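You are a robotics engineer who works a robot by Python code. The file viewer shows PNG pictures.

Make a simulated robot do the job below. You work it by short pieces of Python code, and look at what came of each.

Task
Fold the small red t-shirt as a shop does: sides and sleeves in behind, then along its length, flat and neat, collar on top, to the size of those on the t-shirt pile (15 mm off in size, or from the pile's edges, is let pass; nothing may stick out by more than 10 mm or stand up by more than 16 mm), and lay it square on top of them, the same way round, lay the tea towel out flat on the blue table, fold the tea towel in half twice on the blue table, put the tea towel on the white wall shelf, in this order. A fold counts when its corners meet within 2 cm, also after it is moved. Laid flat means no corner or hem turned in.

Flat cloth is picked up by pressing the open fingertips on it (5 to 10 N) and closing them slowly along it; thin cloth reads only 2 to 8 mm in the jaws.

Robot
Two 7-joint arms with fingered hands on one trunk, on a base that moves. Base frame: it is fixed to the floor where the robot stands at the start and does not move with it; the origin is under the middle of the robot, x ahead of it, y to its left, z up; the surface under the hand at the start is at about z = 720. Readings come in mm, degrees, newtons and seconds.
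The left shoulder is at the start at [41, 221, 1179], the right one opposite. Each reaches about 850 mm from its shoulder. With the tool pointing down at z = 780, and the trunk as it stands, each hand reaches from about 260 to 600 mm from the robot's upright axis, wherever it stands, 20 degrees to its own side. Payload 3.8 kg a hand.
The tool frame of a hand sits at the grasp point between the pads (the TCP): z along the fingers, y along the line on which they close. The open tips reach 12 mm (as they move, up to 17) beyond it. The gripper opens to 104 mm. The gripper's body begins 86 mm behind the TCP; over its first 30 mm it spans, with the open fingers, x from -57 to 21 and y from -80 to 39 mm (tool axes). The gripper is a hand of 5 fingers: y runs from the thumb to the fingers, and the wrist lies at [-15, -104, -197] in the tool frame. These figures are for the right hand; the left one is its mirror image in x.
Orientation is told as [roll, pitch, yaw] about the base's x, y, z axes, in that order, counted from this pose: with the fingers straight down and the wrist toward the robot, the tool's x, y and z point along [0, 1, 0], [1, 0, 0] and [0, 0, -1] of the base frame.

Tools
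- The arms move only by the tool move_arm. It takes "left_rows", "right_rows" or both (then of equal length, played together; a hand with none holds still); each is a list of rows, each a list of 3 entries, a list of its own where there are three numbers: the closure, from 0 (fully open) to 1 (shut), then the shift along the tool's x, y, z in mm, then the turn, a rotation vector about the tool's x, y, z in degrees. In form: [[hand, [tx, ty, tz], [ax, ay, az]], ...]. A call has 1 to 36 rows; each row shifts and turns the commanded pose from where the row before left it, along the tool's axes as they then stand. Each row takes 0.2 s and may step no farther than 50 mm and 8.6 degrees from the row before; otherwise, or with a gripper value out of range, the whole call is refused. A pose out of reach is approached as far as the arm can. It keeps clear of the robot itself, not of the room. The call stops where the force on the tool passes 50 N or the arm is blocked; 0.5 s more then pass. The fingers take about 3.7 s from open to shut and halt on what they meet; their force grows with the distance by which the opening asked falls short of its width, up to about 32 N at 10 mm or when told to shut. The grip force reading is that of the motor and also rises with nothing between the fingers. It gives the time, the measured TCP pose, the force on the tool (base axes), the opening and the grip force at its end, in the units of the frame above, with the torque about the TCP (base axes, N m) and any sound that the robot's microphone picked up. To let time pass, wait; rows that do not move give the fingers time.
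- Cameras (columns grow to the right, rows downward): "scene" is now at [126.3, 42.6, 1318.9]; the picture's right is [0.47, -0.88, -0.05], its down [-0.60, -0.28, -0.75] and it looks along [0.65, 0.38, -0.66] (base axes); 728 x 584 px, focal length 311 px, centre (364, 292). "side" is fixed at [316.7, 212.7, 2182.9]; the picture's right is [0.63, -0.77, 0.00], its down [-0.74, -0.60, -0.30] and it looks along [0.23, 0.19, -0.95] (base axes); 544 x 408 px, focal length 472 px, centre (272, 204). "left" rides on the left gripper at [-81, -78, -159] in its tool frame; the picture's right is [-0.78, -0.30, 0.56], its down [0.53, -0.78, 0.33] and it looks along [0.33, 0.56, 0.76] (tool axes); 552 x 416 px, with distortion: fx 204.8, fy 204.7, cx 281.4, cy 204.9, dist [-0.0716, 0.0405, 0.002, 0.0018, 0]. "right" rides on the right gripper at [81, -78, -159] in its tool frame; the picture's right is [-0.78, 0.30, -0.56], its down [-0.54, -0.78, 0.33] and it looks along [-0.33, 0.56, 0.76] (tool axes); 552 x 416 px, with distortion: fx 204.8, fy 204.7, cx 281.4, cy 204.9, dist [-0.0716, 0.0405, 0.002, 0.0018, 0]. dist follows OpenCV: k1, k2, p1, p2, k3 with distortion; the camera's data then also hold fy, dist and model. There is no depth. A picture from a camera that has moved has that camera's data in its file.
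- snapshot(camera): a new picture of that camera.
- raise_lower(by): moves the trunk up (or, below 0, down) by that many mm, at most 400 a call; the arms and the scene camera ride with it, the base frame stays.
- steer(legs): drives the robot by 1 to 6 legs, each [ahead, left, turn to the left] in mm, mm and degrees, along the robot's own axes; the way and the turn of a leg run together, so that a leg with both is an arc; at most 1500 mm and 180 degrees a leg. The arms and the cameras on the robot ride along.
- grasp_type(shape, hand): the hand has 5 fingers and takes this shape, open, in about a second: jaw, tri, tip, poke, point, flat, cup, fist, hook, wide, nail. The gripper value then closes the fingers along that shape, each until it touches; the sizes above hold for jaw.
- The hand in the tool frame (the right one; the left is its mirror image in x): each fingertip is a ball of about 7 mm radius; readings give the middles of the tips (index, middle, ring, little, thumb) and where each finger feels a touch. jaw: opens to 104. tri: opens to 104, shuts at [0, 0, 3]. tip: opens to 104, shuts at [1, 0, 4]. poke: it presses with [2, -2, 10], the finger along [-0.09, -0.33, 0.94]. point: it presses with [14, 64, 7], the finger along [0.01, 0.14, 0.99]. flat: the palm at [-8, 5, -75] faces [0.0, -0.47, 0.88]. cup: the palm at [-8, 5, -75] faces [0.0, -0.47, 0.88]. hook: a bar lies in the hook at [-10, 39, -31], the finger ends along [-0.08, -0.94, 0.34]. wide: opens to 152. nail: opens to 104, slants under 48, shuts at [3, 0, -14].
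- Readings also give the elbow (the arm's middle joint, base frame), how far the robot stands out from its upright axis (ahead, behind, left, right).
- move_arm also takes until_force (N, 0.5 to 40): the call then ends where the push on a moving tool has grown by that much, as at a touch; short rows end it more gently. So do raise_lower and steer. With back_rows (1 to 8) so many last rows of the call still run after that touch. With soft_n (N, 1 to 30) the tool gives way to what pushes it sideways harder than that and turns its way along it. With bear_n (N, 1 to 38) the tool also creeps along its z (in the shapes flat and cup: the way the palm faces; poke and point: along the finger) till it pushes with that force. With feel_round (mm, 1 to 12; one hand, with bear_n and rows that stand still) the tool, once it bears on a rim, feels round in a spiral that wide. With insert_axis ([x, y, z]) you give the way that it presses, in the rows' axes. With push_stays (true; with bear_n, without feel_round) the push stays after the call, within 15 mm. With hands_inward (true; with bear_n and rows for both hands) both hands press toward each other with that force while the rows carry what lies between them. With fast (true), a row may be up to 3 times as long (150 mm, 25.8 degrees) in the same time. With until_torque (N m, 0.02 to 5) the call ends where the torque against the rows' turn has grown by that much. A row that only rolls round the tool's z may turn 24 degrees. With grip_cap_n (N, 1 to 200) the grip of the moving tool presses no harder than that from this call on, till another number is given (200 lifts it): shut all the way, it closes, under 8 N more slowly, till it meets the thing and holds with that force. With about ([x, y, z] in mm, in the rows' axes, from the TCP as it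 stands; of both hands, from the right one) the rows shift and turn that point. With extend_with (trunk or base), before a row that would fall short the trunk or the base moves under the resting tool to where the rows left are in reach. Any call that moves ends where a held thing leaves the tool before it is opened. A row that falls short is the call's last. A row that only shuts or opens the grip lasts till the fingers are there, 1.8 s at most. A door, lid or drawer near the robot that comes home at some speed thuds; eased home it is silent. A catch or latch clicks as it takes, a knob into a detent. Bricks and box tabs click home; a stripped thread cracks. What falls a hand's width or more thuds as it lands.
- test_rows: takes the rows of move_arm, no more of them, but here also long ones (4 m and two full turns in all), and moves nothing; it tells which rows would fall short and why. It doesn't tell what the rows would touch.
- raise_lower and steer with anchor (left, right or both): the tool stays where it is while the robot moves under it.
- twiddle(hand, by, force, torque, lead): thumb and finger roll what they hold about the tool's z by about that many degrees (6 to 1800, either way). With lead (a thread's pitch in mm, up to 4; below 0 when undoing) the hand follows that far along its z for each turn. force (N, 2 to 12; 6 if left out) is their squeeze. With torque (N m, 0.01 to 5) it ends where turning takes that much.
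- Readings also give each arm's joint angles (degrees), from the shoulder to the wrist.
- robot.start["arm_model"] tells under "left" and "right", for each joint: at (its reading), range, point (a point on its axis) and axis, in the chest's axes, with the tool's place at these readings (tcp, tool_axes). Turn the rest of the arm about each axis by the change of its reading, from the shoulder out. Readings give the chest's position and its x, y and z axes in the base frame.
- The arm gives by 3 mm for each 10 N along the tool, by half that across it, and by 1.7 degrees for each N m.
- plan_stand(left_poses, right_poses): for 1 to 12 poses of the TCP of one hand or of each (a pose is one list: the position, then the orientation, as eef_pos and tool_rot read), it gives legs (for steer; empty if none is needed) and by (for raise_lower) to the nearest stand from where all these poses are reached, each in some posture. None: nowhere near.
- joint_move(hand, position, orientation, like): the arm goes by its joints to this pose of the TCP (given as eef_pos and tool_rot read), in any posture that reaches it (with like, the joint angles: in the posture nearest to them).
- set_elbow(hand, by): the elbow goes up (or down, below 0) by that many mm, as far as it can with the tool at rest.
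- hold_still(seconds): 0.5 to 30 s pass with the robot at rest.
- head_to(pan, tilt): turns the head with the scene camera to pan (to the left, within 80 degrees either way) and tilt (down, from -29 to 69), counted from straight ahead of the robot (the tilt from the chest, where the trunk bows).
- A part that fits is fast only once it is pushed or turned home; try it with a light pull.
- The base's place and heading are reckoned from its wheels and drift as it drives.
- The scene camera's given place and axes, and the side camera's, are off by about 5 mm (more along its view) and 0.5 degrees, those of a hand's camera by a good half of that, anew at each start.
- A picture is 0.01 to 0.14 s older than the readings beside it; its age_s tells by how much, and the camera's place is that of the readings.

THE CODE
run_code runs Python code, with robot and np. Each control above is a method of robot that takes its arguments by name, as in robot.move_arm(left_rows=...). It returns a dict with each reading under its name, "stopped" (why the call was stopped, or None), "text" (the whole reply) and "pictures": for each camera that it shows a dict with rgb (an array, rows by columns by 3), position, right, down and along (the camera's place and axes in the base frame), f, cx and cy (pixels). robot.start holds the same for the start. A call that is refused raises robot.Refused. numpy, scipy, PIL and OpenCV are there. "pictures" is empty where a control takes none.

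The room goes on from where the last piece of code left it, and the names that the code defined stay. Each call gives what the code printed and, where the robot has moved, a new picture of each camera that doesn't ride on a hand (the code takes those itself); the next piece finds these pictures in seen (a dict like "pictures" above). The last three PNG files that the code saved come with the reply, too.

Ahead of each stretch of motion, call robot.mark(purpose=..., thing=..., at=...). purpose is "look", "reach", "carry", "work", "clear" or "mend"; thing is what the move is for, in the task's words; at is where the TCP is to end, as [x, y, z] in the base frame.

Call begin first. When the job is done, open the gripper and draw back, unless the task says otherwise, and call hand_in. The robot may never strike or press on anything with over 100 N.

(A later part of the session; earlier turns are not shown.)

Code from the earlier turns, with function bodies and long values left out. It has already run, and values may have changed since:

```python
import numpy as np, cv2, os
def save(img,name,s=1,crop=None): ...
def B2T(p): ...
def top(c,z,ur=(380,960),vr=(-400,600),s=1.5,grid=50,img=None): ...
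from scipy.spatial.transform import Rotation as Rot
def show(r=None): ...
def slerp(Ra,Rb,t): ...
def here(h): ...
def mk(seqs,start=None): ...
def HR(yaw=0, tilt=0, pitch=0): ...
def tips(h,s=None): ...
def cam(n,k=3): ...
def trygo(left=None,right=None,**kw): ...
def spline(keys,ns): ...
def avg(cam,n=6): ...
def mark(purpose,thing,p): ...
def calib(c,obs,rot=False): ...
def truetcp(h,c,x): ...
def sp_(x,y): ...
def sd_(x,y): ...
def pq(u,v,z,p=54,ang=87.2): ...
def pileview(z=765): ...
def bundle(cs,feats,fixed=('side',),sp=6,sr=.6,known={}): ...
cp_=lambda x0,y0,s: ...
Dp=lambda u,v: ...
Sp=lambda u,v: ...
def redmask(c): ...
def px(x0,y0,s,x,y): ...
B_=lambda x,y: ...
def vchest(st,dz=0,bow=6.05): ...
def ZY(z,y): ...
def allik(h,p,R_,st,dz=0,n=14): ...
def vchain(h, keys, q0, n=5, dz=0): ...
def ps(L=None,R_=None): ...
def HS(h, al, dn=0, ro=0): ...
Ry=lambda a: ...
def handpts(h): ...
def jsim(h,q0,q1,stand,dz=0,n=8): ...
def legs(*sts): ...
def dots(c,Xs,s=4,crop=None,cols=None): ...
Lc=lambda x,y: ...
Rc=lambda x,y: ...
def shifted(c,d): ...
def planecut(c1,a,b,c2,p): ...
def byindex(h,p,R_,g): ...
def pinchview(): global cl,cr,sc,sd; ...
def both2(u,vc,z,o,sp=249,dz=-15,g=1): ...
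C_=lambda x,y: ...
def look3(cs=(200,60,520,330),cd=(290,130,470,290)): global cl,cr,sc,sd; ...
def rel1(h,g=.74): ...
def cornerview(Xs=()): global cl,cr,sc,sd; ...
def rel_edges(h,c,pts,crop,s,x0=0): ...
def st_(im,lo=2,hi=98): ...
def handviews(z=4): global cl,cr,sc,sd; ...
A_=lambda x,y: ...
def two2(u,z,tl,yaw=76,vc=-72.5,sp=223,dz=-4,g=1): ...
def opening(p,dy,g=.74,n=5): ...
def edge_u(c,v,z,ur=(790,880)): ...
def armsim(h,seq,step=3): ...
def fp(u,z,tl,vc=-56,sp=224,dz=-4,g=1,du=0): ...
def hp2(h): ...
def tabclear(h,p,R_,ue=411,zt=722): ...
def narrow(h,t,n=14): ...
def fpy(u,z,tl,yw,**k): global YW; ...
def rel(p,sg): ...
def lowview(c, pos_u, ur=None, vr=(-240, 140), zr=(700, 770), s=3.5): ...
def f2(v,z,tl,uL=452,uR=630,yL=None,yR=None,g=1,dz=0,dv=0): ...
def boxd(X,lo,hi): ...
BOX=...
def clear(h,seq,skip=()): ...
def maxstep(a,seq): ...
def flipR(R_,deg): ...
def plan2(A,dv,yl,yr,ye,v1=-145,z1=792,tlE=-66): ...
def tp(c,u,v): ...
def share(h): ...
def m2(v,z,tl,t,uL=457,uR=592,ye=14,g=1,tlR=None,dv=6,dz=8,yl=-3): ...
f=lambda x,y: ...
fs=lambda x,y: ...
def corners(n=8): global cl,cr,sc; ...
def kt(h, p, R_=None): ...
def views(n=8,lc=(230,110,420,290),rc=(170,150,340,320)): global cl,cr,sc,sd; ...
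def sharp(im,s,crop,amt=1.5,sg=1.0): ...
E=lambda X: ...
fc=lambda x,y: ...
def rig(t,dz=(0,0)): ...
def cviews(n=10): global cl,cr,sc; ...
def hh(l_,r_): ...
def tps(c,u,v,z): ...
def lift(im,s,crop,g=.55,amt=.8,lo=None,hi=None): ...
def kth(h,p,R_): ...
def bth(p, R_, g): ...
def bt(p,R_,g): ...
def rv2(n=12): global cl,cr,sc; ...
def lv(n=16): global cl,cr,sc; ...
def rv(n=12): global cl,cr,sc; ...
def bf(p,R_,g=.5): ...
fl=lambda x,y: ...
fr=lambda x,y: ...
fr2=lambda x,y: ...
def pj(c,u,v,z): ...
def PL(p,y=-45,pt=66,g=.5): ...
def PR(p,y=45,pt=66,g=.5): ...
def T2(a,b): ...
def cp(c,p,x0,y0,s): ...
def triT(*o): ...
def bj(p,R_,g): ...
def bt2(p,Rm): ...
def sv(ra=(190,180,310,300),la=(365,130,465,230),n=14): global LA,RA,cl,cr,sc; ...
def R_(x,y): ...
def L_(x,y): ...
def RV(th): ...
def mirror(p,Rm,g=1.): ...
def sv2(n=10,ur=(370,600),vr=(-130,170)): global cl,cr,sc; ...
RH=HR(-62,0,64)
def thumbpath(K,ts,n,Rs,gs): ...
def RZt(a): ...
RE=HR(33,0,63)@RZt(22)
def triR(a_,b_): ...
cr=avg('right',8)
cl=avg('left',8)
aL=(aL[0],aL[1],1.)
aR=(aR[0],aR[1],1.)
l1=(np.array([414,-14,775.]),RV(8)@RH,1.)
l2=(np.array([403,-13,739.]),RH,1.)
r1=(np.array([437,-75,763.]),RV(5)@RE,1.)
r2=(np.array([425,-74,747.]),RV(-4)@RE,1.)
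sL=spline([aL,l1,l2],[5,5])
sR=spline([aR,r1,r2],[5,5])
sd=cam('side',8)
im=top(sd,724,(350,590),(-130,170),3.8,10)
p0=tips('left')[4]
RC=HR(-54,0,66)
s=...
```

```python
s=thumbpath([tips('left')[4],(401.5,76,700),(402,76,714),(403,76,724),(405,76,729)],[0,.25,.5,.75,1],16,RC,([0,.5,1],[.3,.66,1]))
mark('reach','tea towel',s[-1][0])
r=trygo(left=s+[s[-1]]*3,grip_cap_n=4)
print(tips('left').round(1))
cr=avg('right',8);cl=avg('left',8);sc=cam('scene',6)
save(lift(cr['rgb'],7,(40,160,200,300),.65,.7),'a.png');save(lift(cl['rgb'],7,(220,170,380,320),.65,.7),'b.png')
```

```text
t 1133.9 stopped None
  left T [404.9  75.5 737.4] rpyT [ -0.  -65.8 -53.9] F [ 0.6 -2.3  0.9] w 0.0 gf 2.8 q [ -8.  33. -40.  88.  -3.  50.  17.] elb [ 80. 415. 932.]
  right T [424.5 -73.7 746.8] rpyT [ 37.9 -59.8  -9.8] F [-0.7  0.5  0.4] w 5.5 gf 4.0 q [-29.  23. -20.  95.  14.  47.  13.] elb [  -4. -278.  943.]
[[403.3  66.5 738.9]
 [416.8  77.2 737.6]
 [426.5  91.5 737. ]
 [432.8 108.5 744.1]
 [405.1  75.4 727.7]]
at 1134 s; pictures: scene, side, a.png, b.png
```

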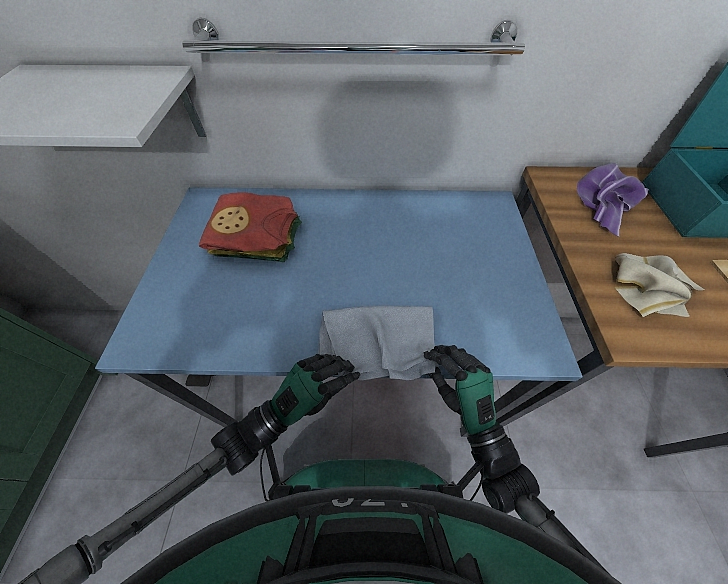

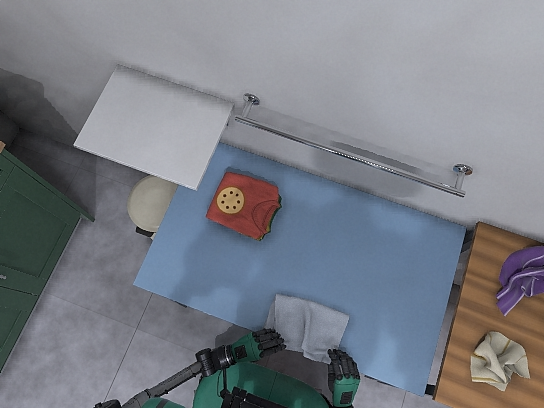

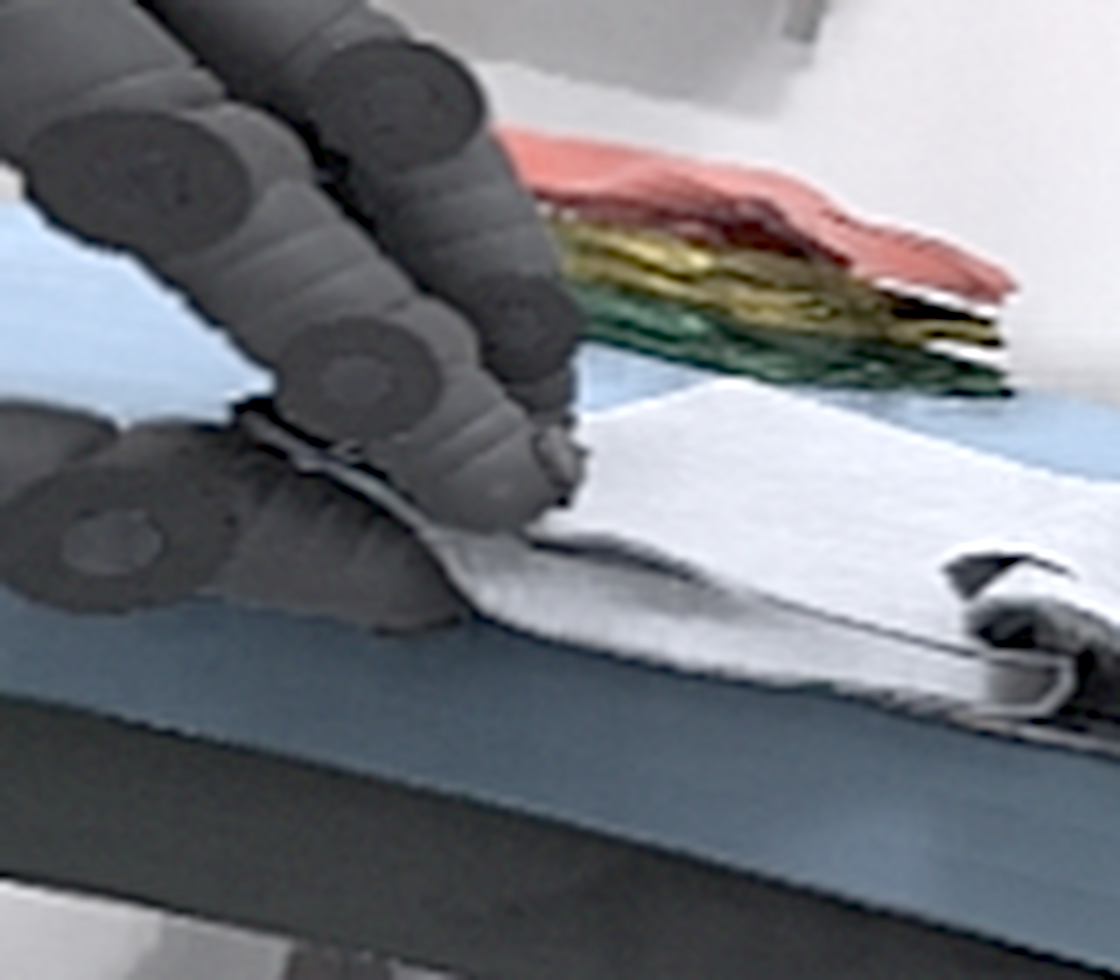

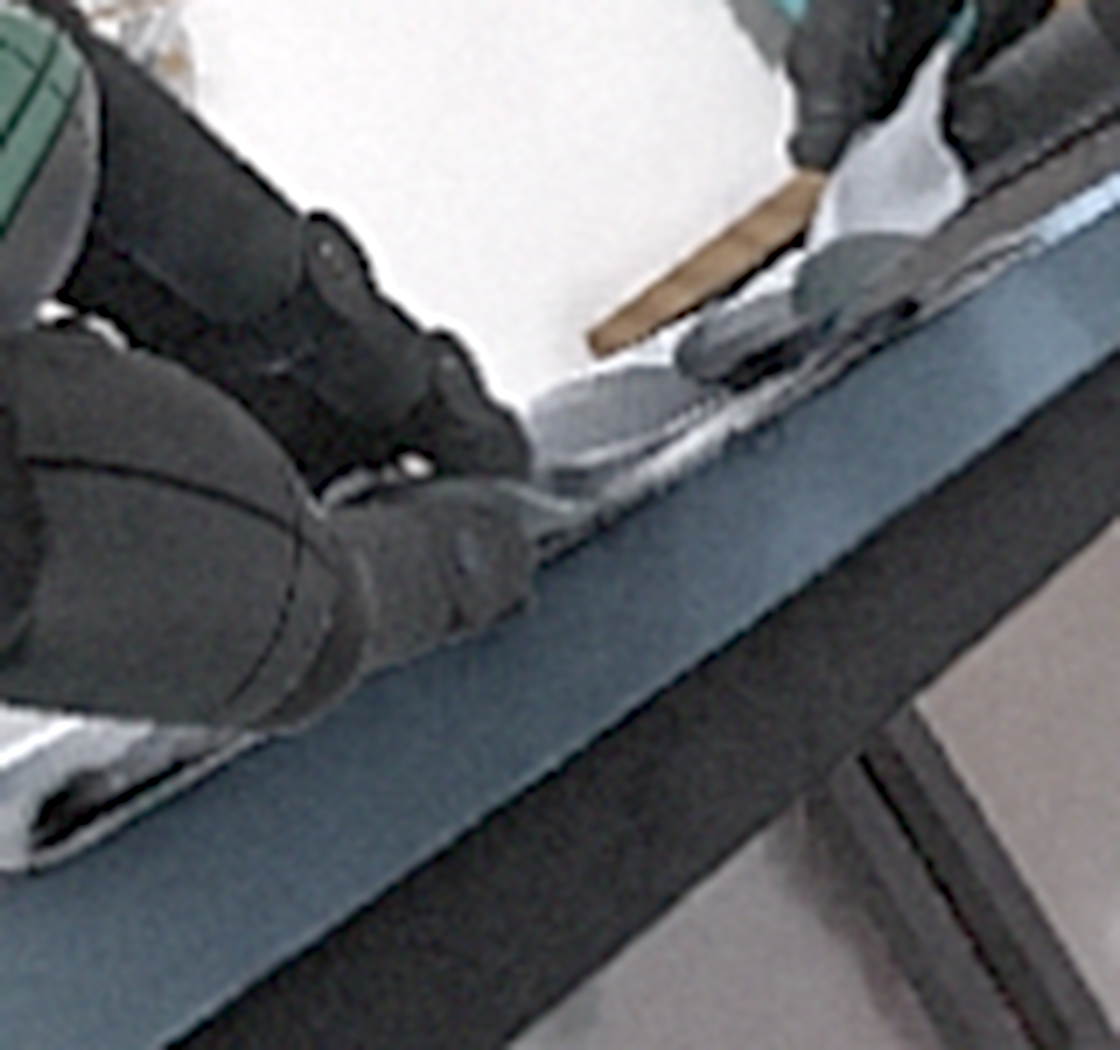

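```python
import linecache
show()
print(tips('left').round(1));print(tips('right').round(1))
sv2(10,(370,600),(-130,170))
```

```text
t 1133.9 stopped None
  left T [404.9  75.5 737.4] rpyT [ -0.  -65.8 -53.9] F [ 0.6 -2.3  0.9] w 0.0 gf 2.8 q [ -8.  33. -40.  88.  -3.  50.  17.] elb [ 80. 415. 932.]
  right T [424.5 -73.7 746.8] rpyT [ 37.9 -59.8  -9.8] F [-0.7  0.5  0.4] w 5.5 gf 4.0 q [-29.  23. -20.  95.  14.  47.  13.] elb [  -4. -278.  943.]
[[403.3  66.5 738.9]
 [416.8  77.2 737.6]
 [426.5  91.5 737. ]
 [432.8 108.5 744.1]
 [405.1  75.4 727.7]]
[[ 429.1  -67.2  755. ]
 [ 435.3  -81.9  749.2]
 [ 436.7  -97.2  740.4]
 [ 434.8 -117.6  743. ]
 [ 422.6  -72.5  740.4]]
at 1134 s; pictures: a.png, b.png, c.png
```

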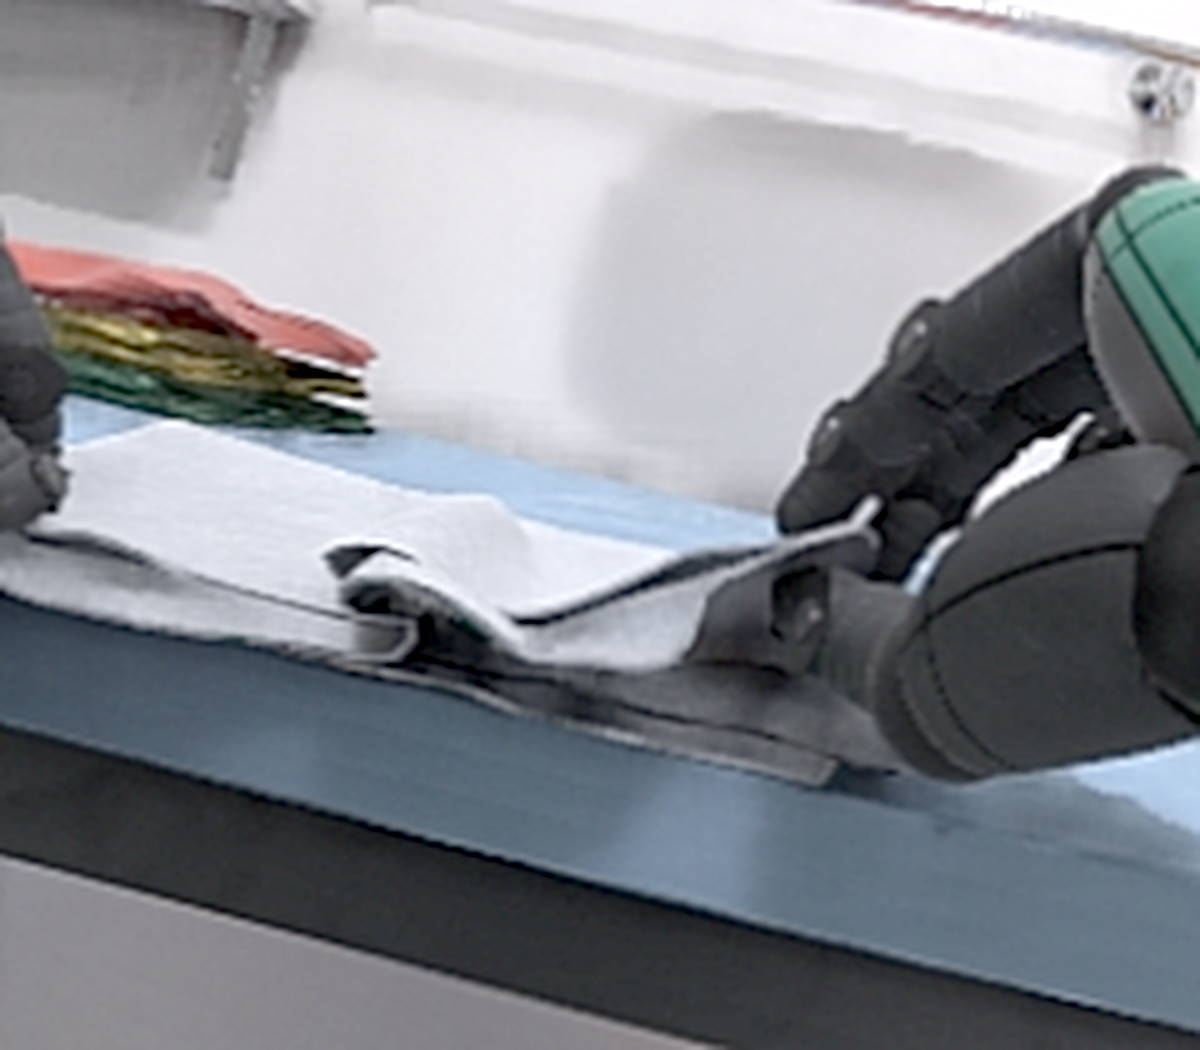

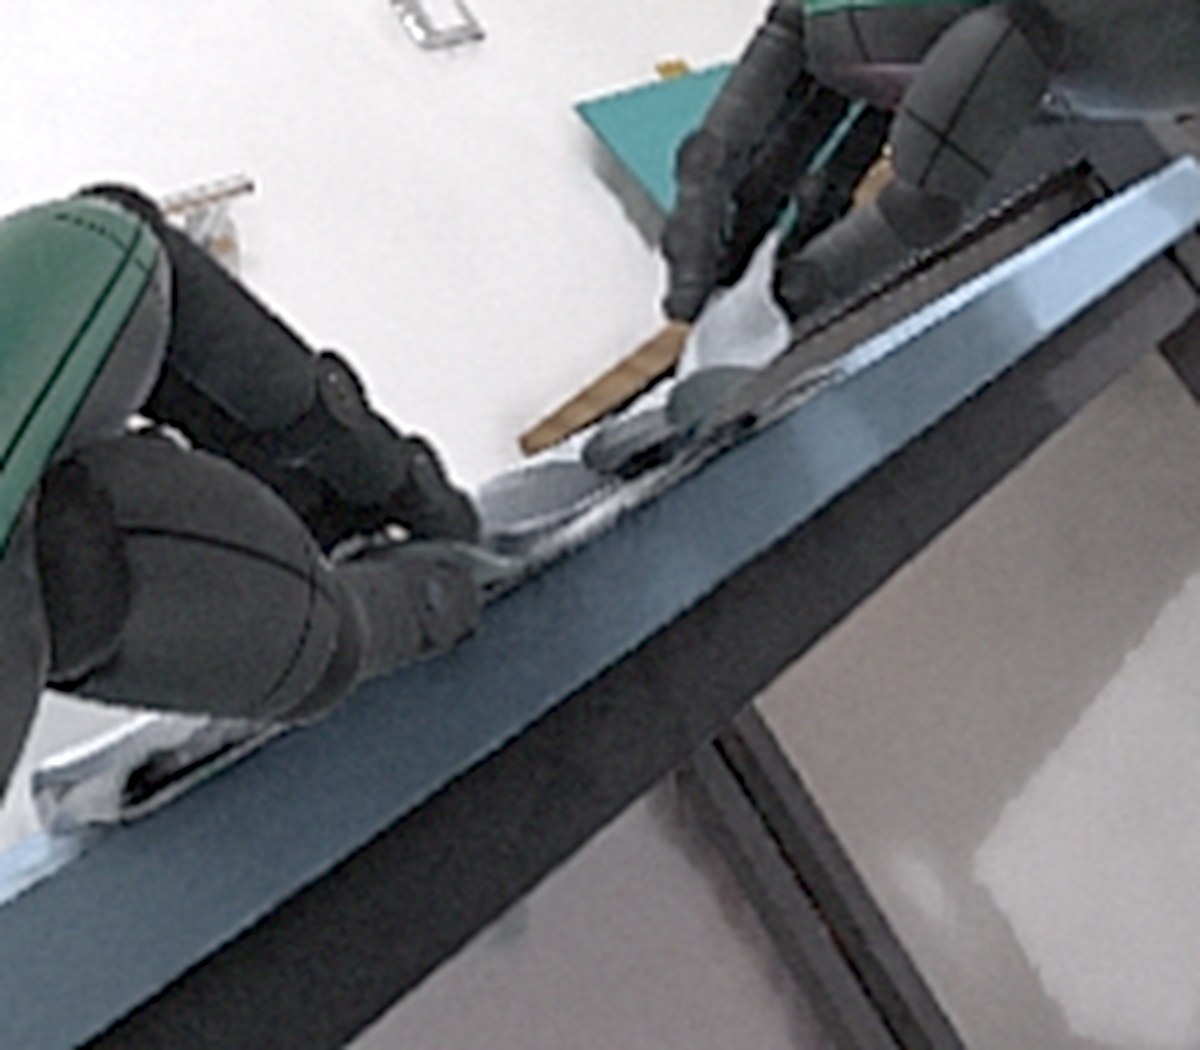

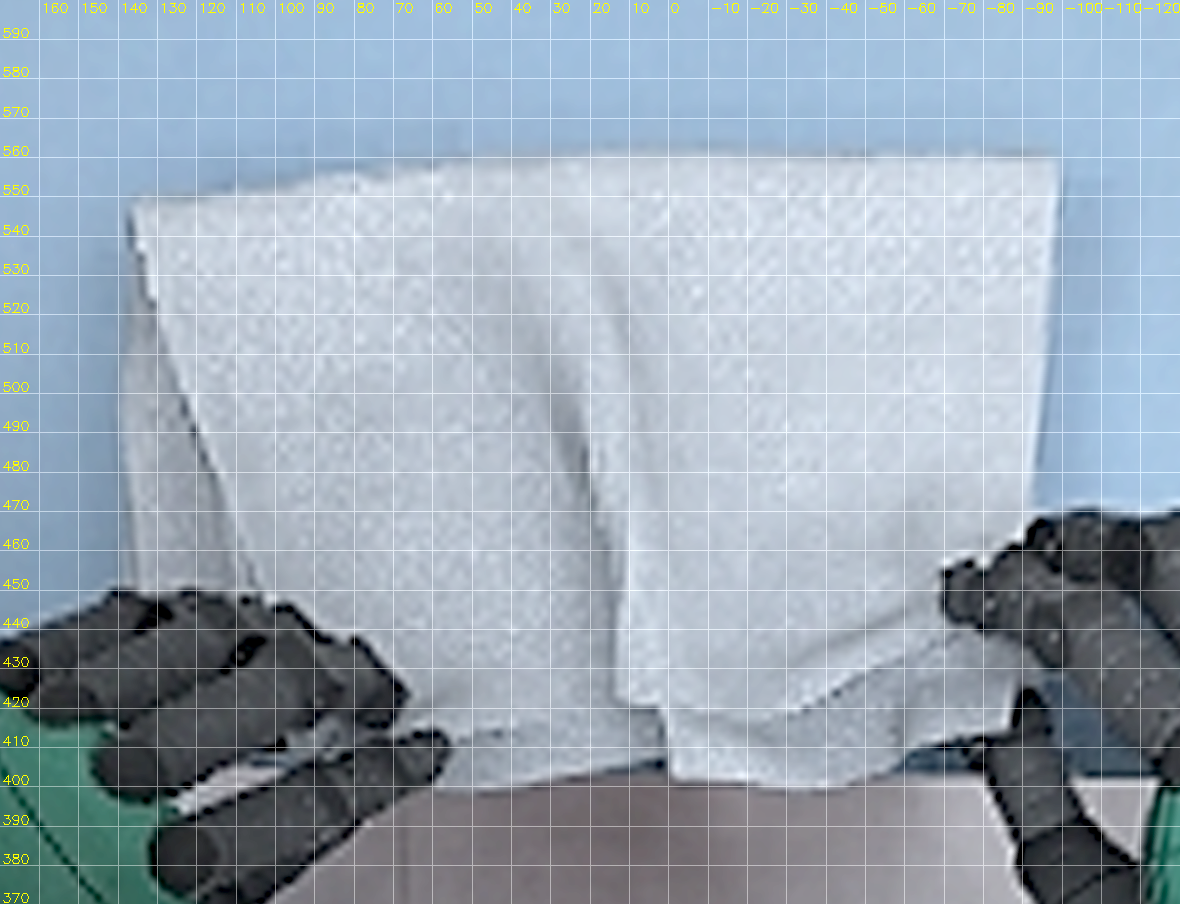

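```python
aL=here('left');aR=here('right')
L1=(np.array([409,86,754.]),aL[1],1);L2=(np.array([420,106,772.]),RV(3)@aL[1],1)
R1=(np.array([425,-74,754.]),aR[1],1);R2=(np.array([430,-75,769.]),RV(4)@aR[1],1)
sL=spline([aL,L1,L2],[3,4]);sR=spline([aR,R1,R2],[3,4])
print(maxstep(aL,sL),maxstep(aR,sR))
mark('mend','tea towel',L2[0])
trygo(sL,sR)
sv2(8,(370,600),(-130,170))
```

```text
(np.float64(8.9), np.float64(0.8)) (np.float64(4.9), np.float64(1.0))
t 1135.8 stopped None
  left T [419.8 105.9 772. ] rpyT [ -5.9 -64.  -49. ] F [ 1.  -2.4  0.9] w 0.0 gf 3.1 q [-10.  41. -38.  96.   0.  45.  23.] elb [ 82. 449. 955.]
  right T [430.3 -74.7 768.9] rpyT [ 36.6 -55.8  -8.6] F [-0.7  0.4  0.3] w 5.5 gf 3.9 q [-32.  24. -17. 104.  16.  38.  13.] elb [ -16. -286.  955.]
at 1136 s; pictures: scene, side, a.png, b.png, c.png
```

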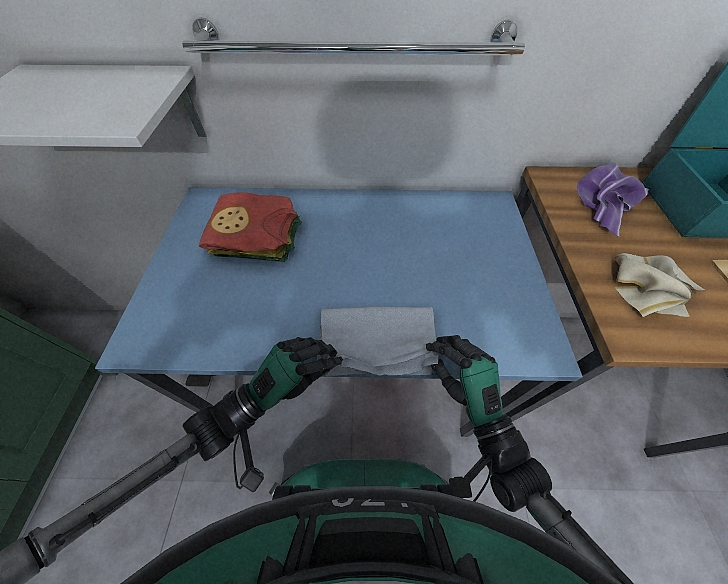

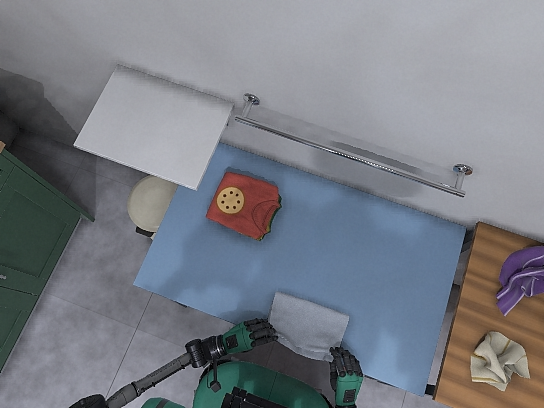

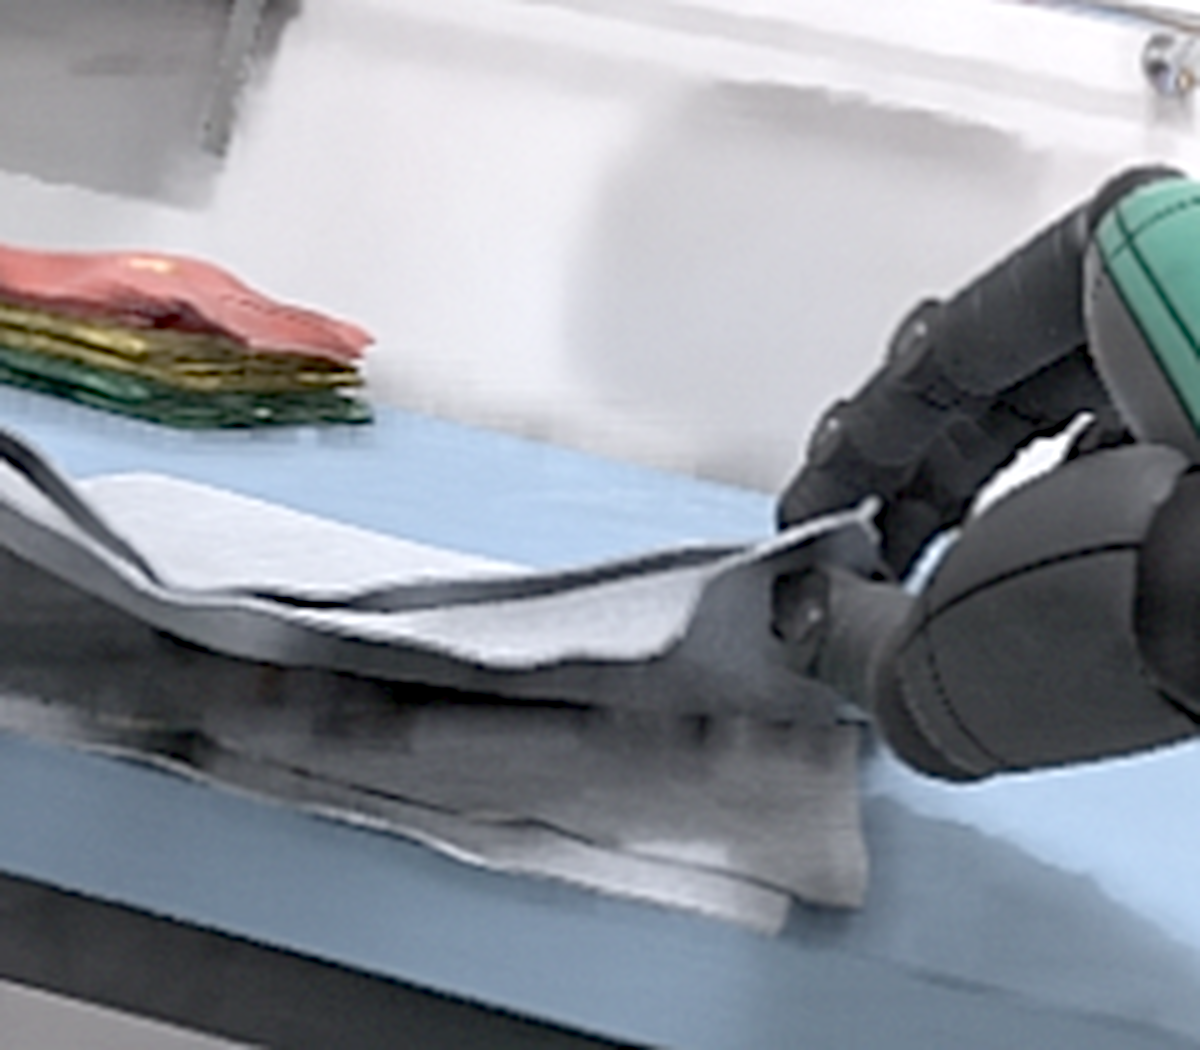

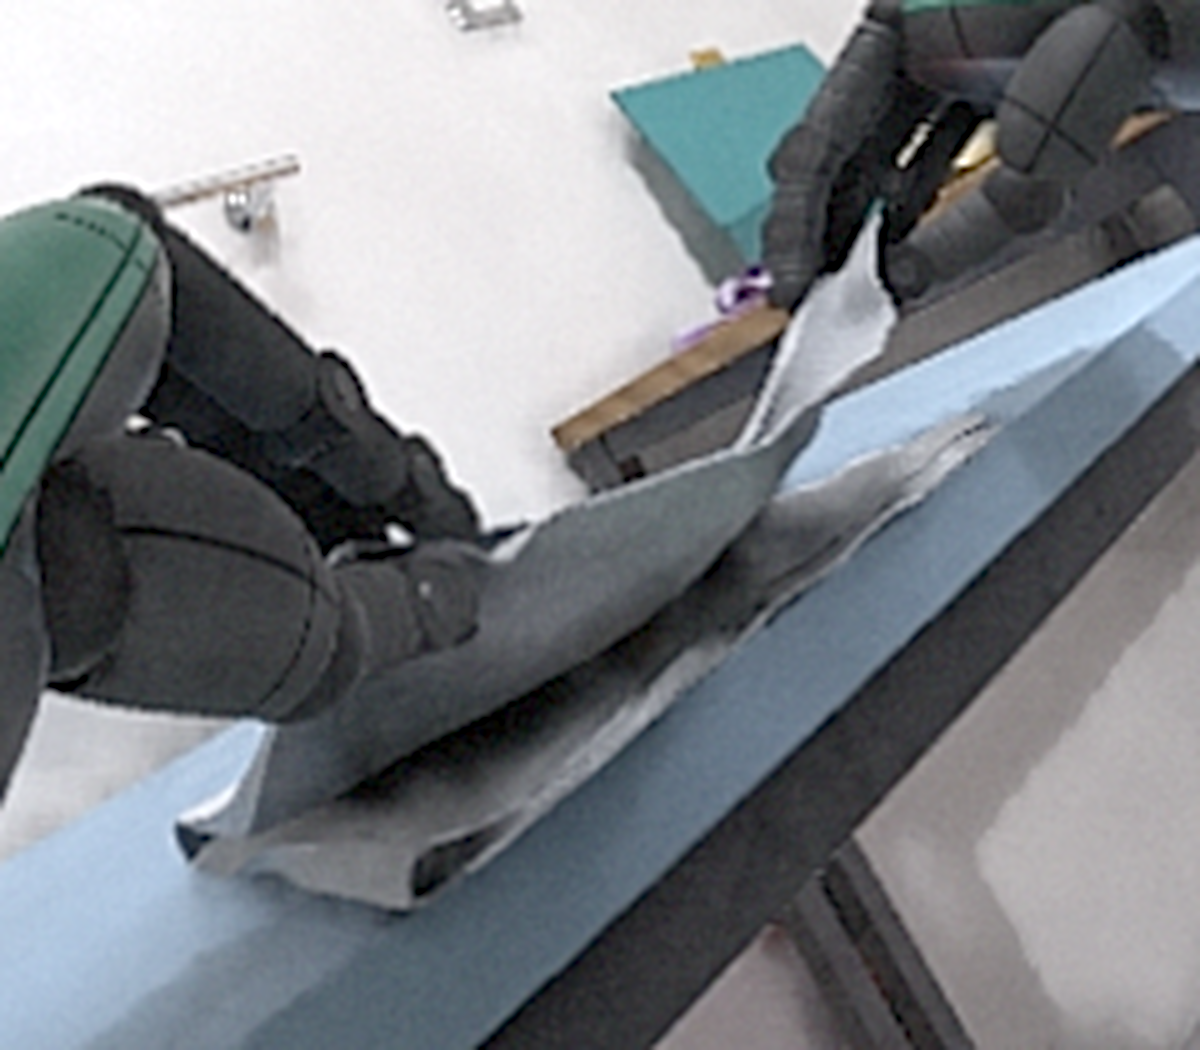

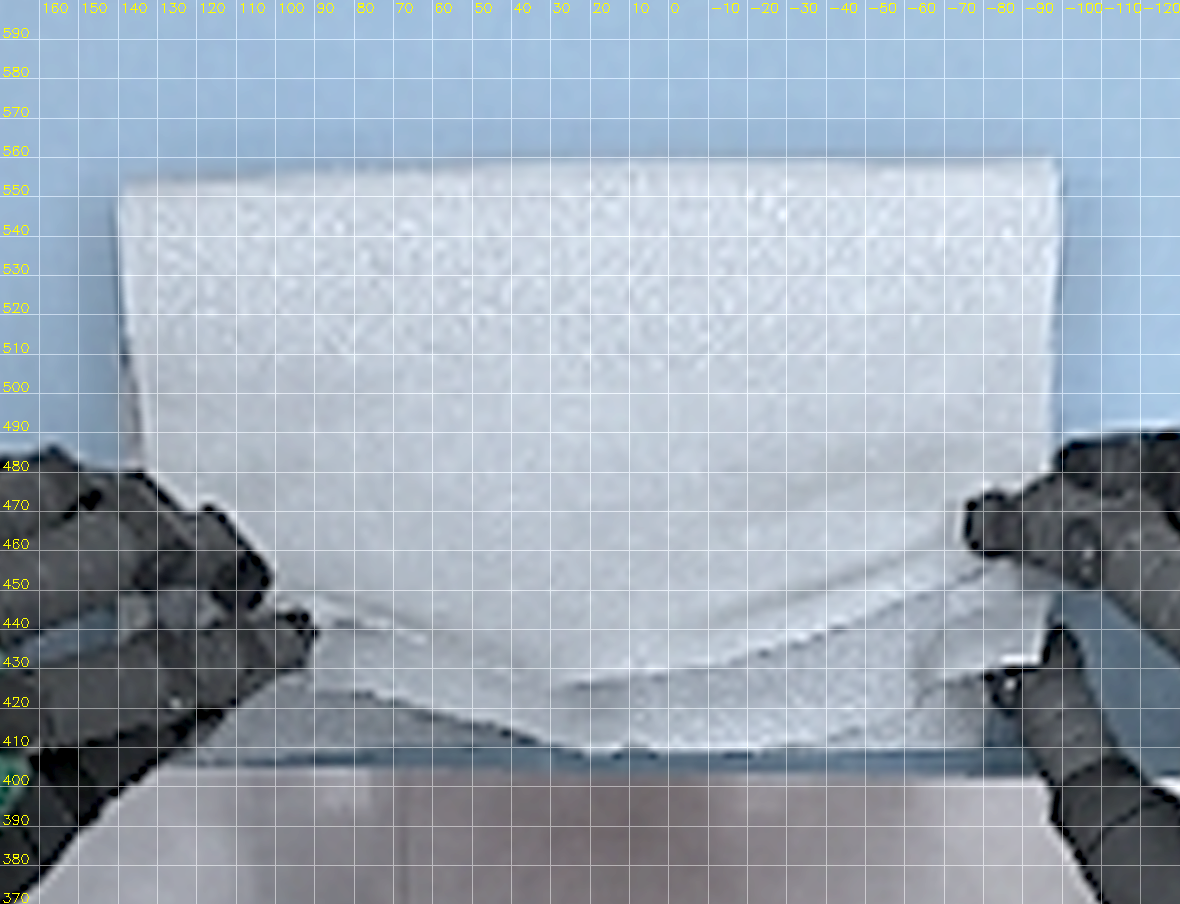

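```python
print(BOX)
def RU(th): return Rot.from_rotvec([np.radians(th),0,0]).as_matrix()
aL=here('left');aR=here('right')
def arc(a,uc,zc,r1,ph1,v1,th1,n,tw=0,rm=None):
    p=a[0];r0=np.hypot(p[0]-uc,p[2]-zc);ph0=np.degrees(np.arctan2(p[2]-zc,uc-p[0]));o=[]
    for i in range(1,n+1):
        t=i/n;t=t*t*(3-2*t)*.6+.4*t
        ph=np.radians(ph0+(ph1-ph0)*t);r=np.interp(t,[0,.45,1],[r0,rm or (r0+r1)/2,r1])
        o.append((np.array([uc-r*np.cos(ph),p[1]+(v1-p[1])*min(1,t*2),zc+r*np.sin(ph)]),RU(tw*t)@RV(th1*t)@a[1],1))
    return o
for tw in (0,10,20):
    sL=arc(aL,553,727,132,158,110,62,16,tw,126);sR=arc(aR,551,720,128,156,-75,75,16,0,122)
    print(tw,sL[-1][0].round(),sL[-1][1][:,2].round(2),sR[-1][0].round(),maxstep(aL,sL),maxstep(aR,sR),clear('left',sL),clear('right',sR))
    print(robot.test_rows(**mk({'left':sL,'right':sR}))['text'][:400])
```

```text
{'wood': ((400, -1500, 700), (970, -350, 822)), 'rag': ((485, -600, 820), (640, -415, 875)), 'pile': ((672, 205, 720), (868, 430, 790)), 'shelf': ((695, 410, 998), (970, 780, 1020)), 'rail': ((885, -330, 1066), (970, 400, 1092)), 'wall': ((963, -2000, 0), (1200, 2000, 2500))}
0 [675. 110. 776.] [-0.15 -0.74 -0.65] [668. -75. 772.] (np.float64(25.0), np.float64(5.0)) (np.float64(23.3), np.float64(6.1)) {'pile': (7, 15, 9), 'table': (35, 0, 7)} {'table': (36, 0, 6)}
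every row is in reach
left fingertips at the last pose, as now bent (base frame): [[609.0, 328.0, 779.0], [610.0, 340.0, 765.0], [607.0, 354.0, 756.0], [611.0, 373.0, 753.0], [597.0, 333.0, 772.0]]
right fingertips at the last pose, as now bent (base frame): [[668.0, 166.0, 770.0], [670.0, 151.0, 762.0], [667.0, 135.0, 759.0], [675.0, 116.0, 762.0], [655.0, 157.0, 773.0]]
10 [675. 110. 776.] [-0.15 -0.62 -0.77] [668. -75. 772.] (np.float64(25.0), np.float64(5.1)) (np.float64(23.3), np.float64(6.1)) {'pile': (22, 15, 4), 'table': (36, 0, 7)} {'table': (36, 0, 6)}
every row is in reach
left fingertips at the last pose, as now bent (base frame): [[609.0, 328.0, 777.0], [609.0, 341.0, 766.0], [606.0, 357.0, 759.0], [610.0, 376.0, 759.0], [597.0, 334.0, 772.0]]
right fingertips at the last pose, as now bent (base frame): [[668.0, 166.0, 770.0], [670.0, 151.0, 762.0], [667.0, 135.0, 759.0], [675.0, 116.0, 762.0], [655.0, 157.0, 773.0]]
20 [675. 110. 776.] [-0.15 -0.47 -0.87] [668. -75. 772.] (np.float64(25.0), np.float64(5.3)) (np.float64(23.3), np.float64(6.1)) {'pile': (33, 15, 4), 'table': (36, 0, 7)} {'table': (36, 0, 6)}
every row is in reach
left fingertips at the last pose, as now bent (base frame): [[609.0, 328.0, 776.0], [609.0, 343.0, 767.0], [605.0, 360.0, 763.0], [609.0, 379.0, 766.0], [596.0, 334.0, 772.0]]
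right fingertips at the last pose, as now bent (base frame): [[668.0, 166.0, 770.0], [670.0, 151.0, 762.0], [667.0, 135.0, 759.0], [675.0, 116.0, 762.0], [655.0, 157.0, 773.0]]
at 1136 s; pictures: scene, side
```

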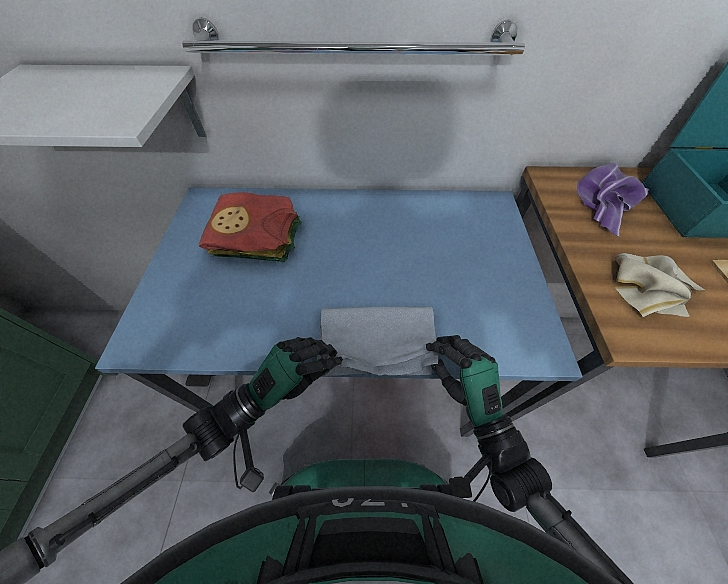

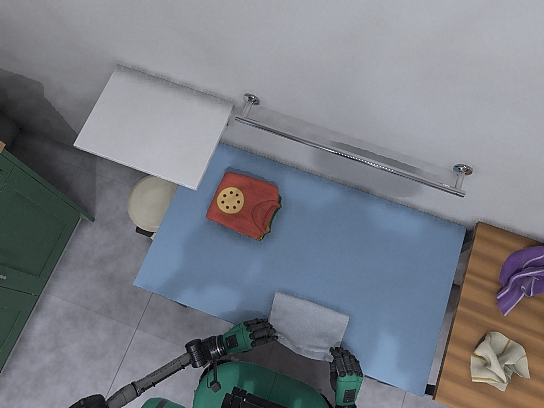

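```python
sL=arc(aL,553,727,132,158,110,62,16,13,126);sR=arc(aR,551,720,128,156,-75,75,16,0,122)
mark('mend','tea towel',sR[-1][0])
trygo(sL,sR)
def sv3(n=8,ur=(390,760),vr=(-150,190),ra=(110,100,400,380),la=(150,100,440,380)):
    global cr,cl,sc,RA,LA
    cr=avg('right',n);cl=avg('left',n);sc=cam('scene',n);RA=ra;LA=la
    save(lift(cr['rgb'],4,ra,.65,.7),'a.png');save(lift(cl['rgb'],4,la,.65,.7),'b.png')
    s_=min(1180/(vr[1]-vr[0]),1150/(ur[1]-ur[0]));im=top(sc,724,ur,vr,s_,20);save(lift(im,1,(0,0,im.shape[1],im.shape[0]),.7,0),'c.png')
sv3()
```

```text
t 1139.4 stopped None
  left T [676.5 110.3 775.4] rpyT [-36.2  -5.1 -21.2] F [ 0.7 -1.5  0.4] w 0.0 gf 3.4 q [  88.   27. -130.   63.   24.   20.  113.] elb [ 387.  384. 1129.]
  right T [668.3 -75.8 772.1] rpyT [27.6 19.1 -5.6] F [-0.6  0.4  0.7] w 5.5 gf 3.9 q [ 34.  12. -14.  73.  34. -73.  28.] elb [ 289. -225.  946.]
at 1139 s; pictures: scene, side, a.png, b.png, c.png
```

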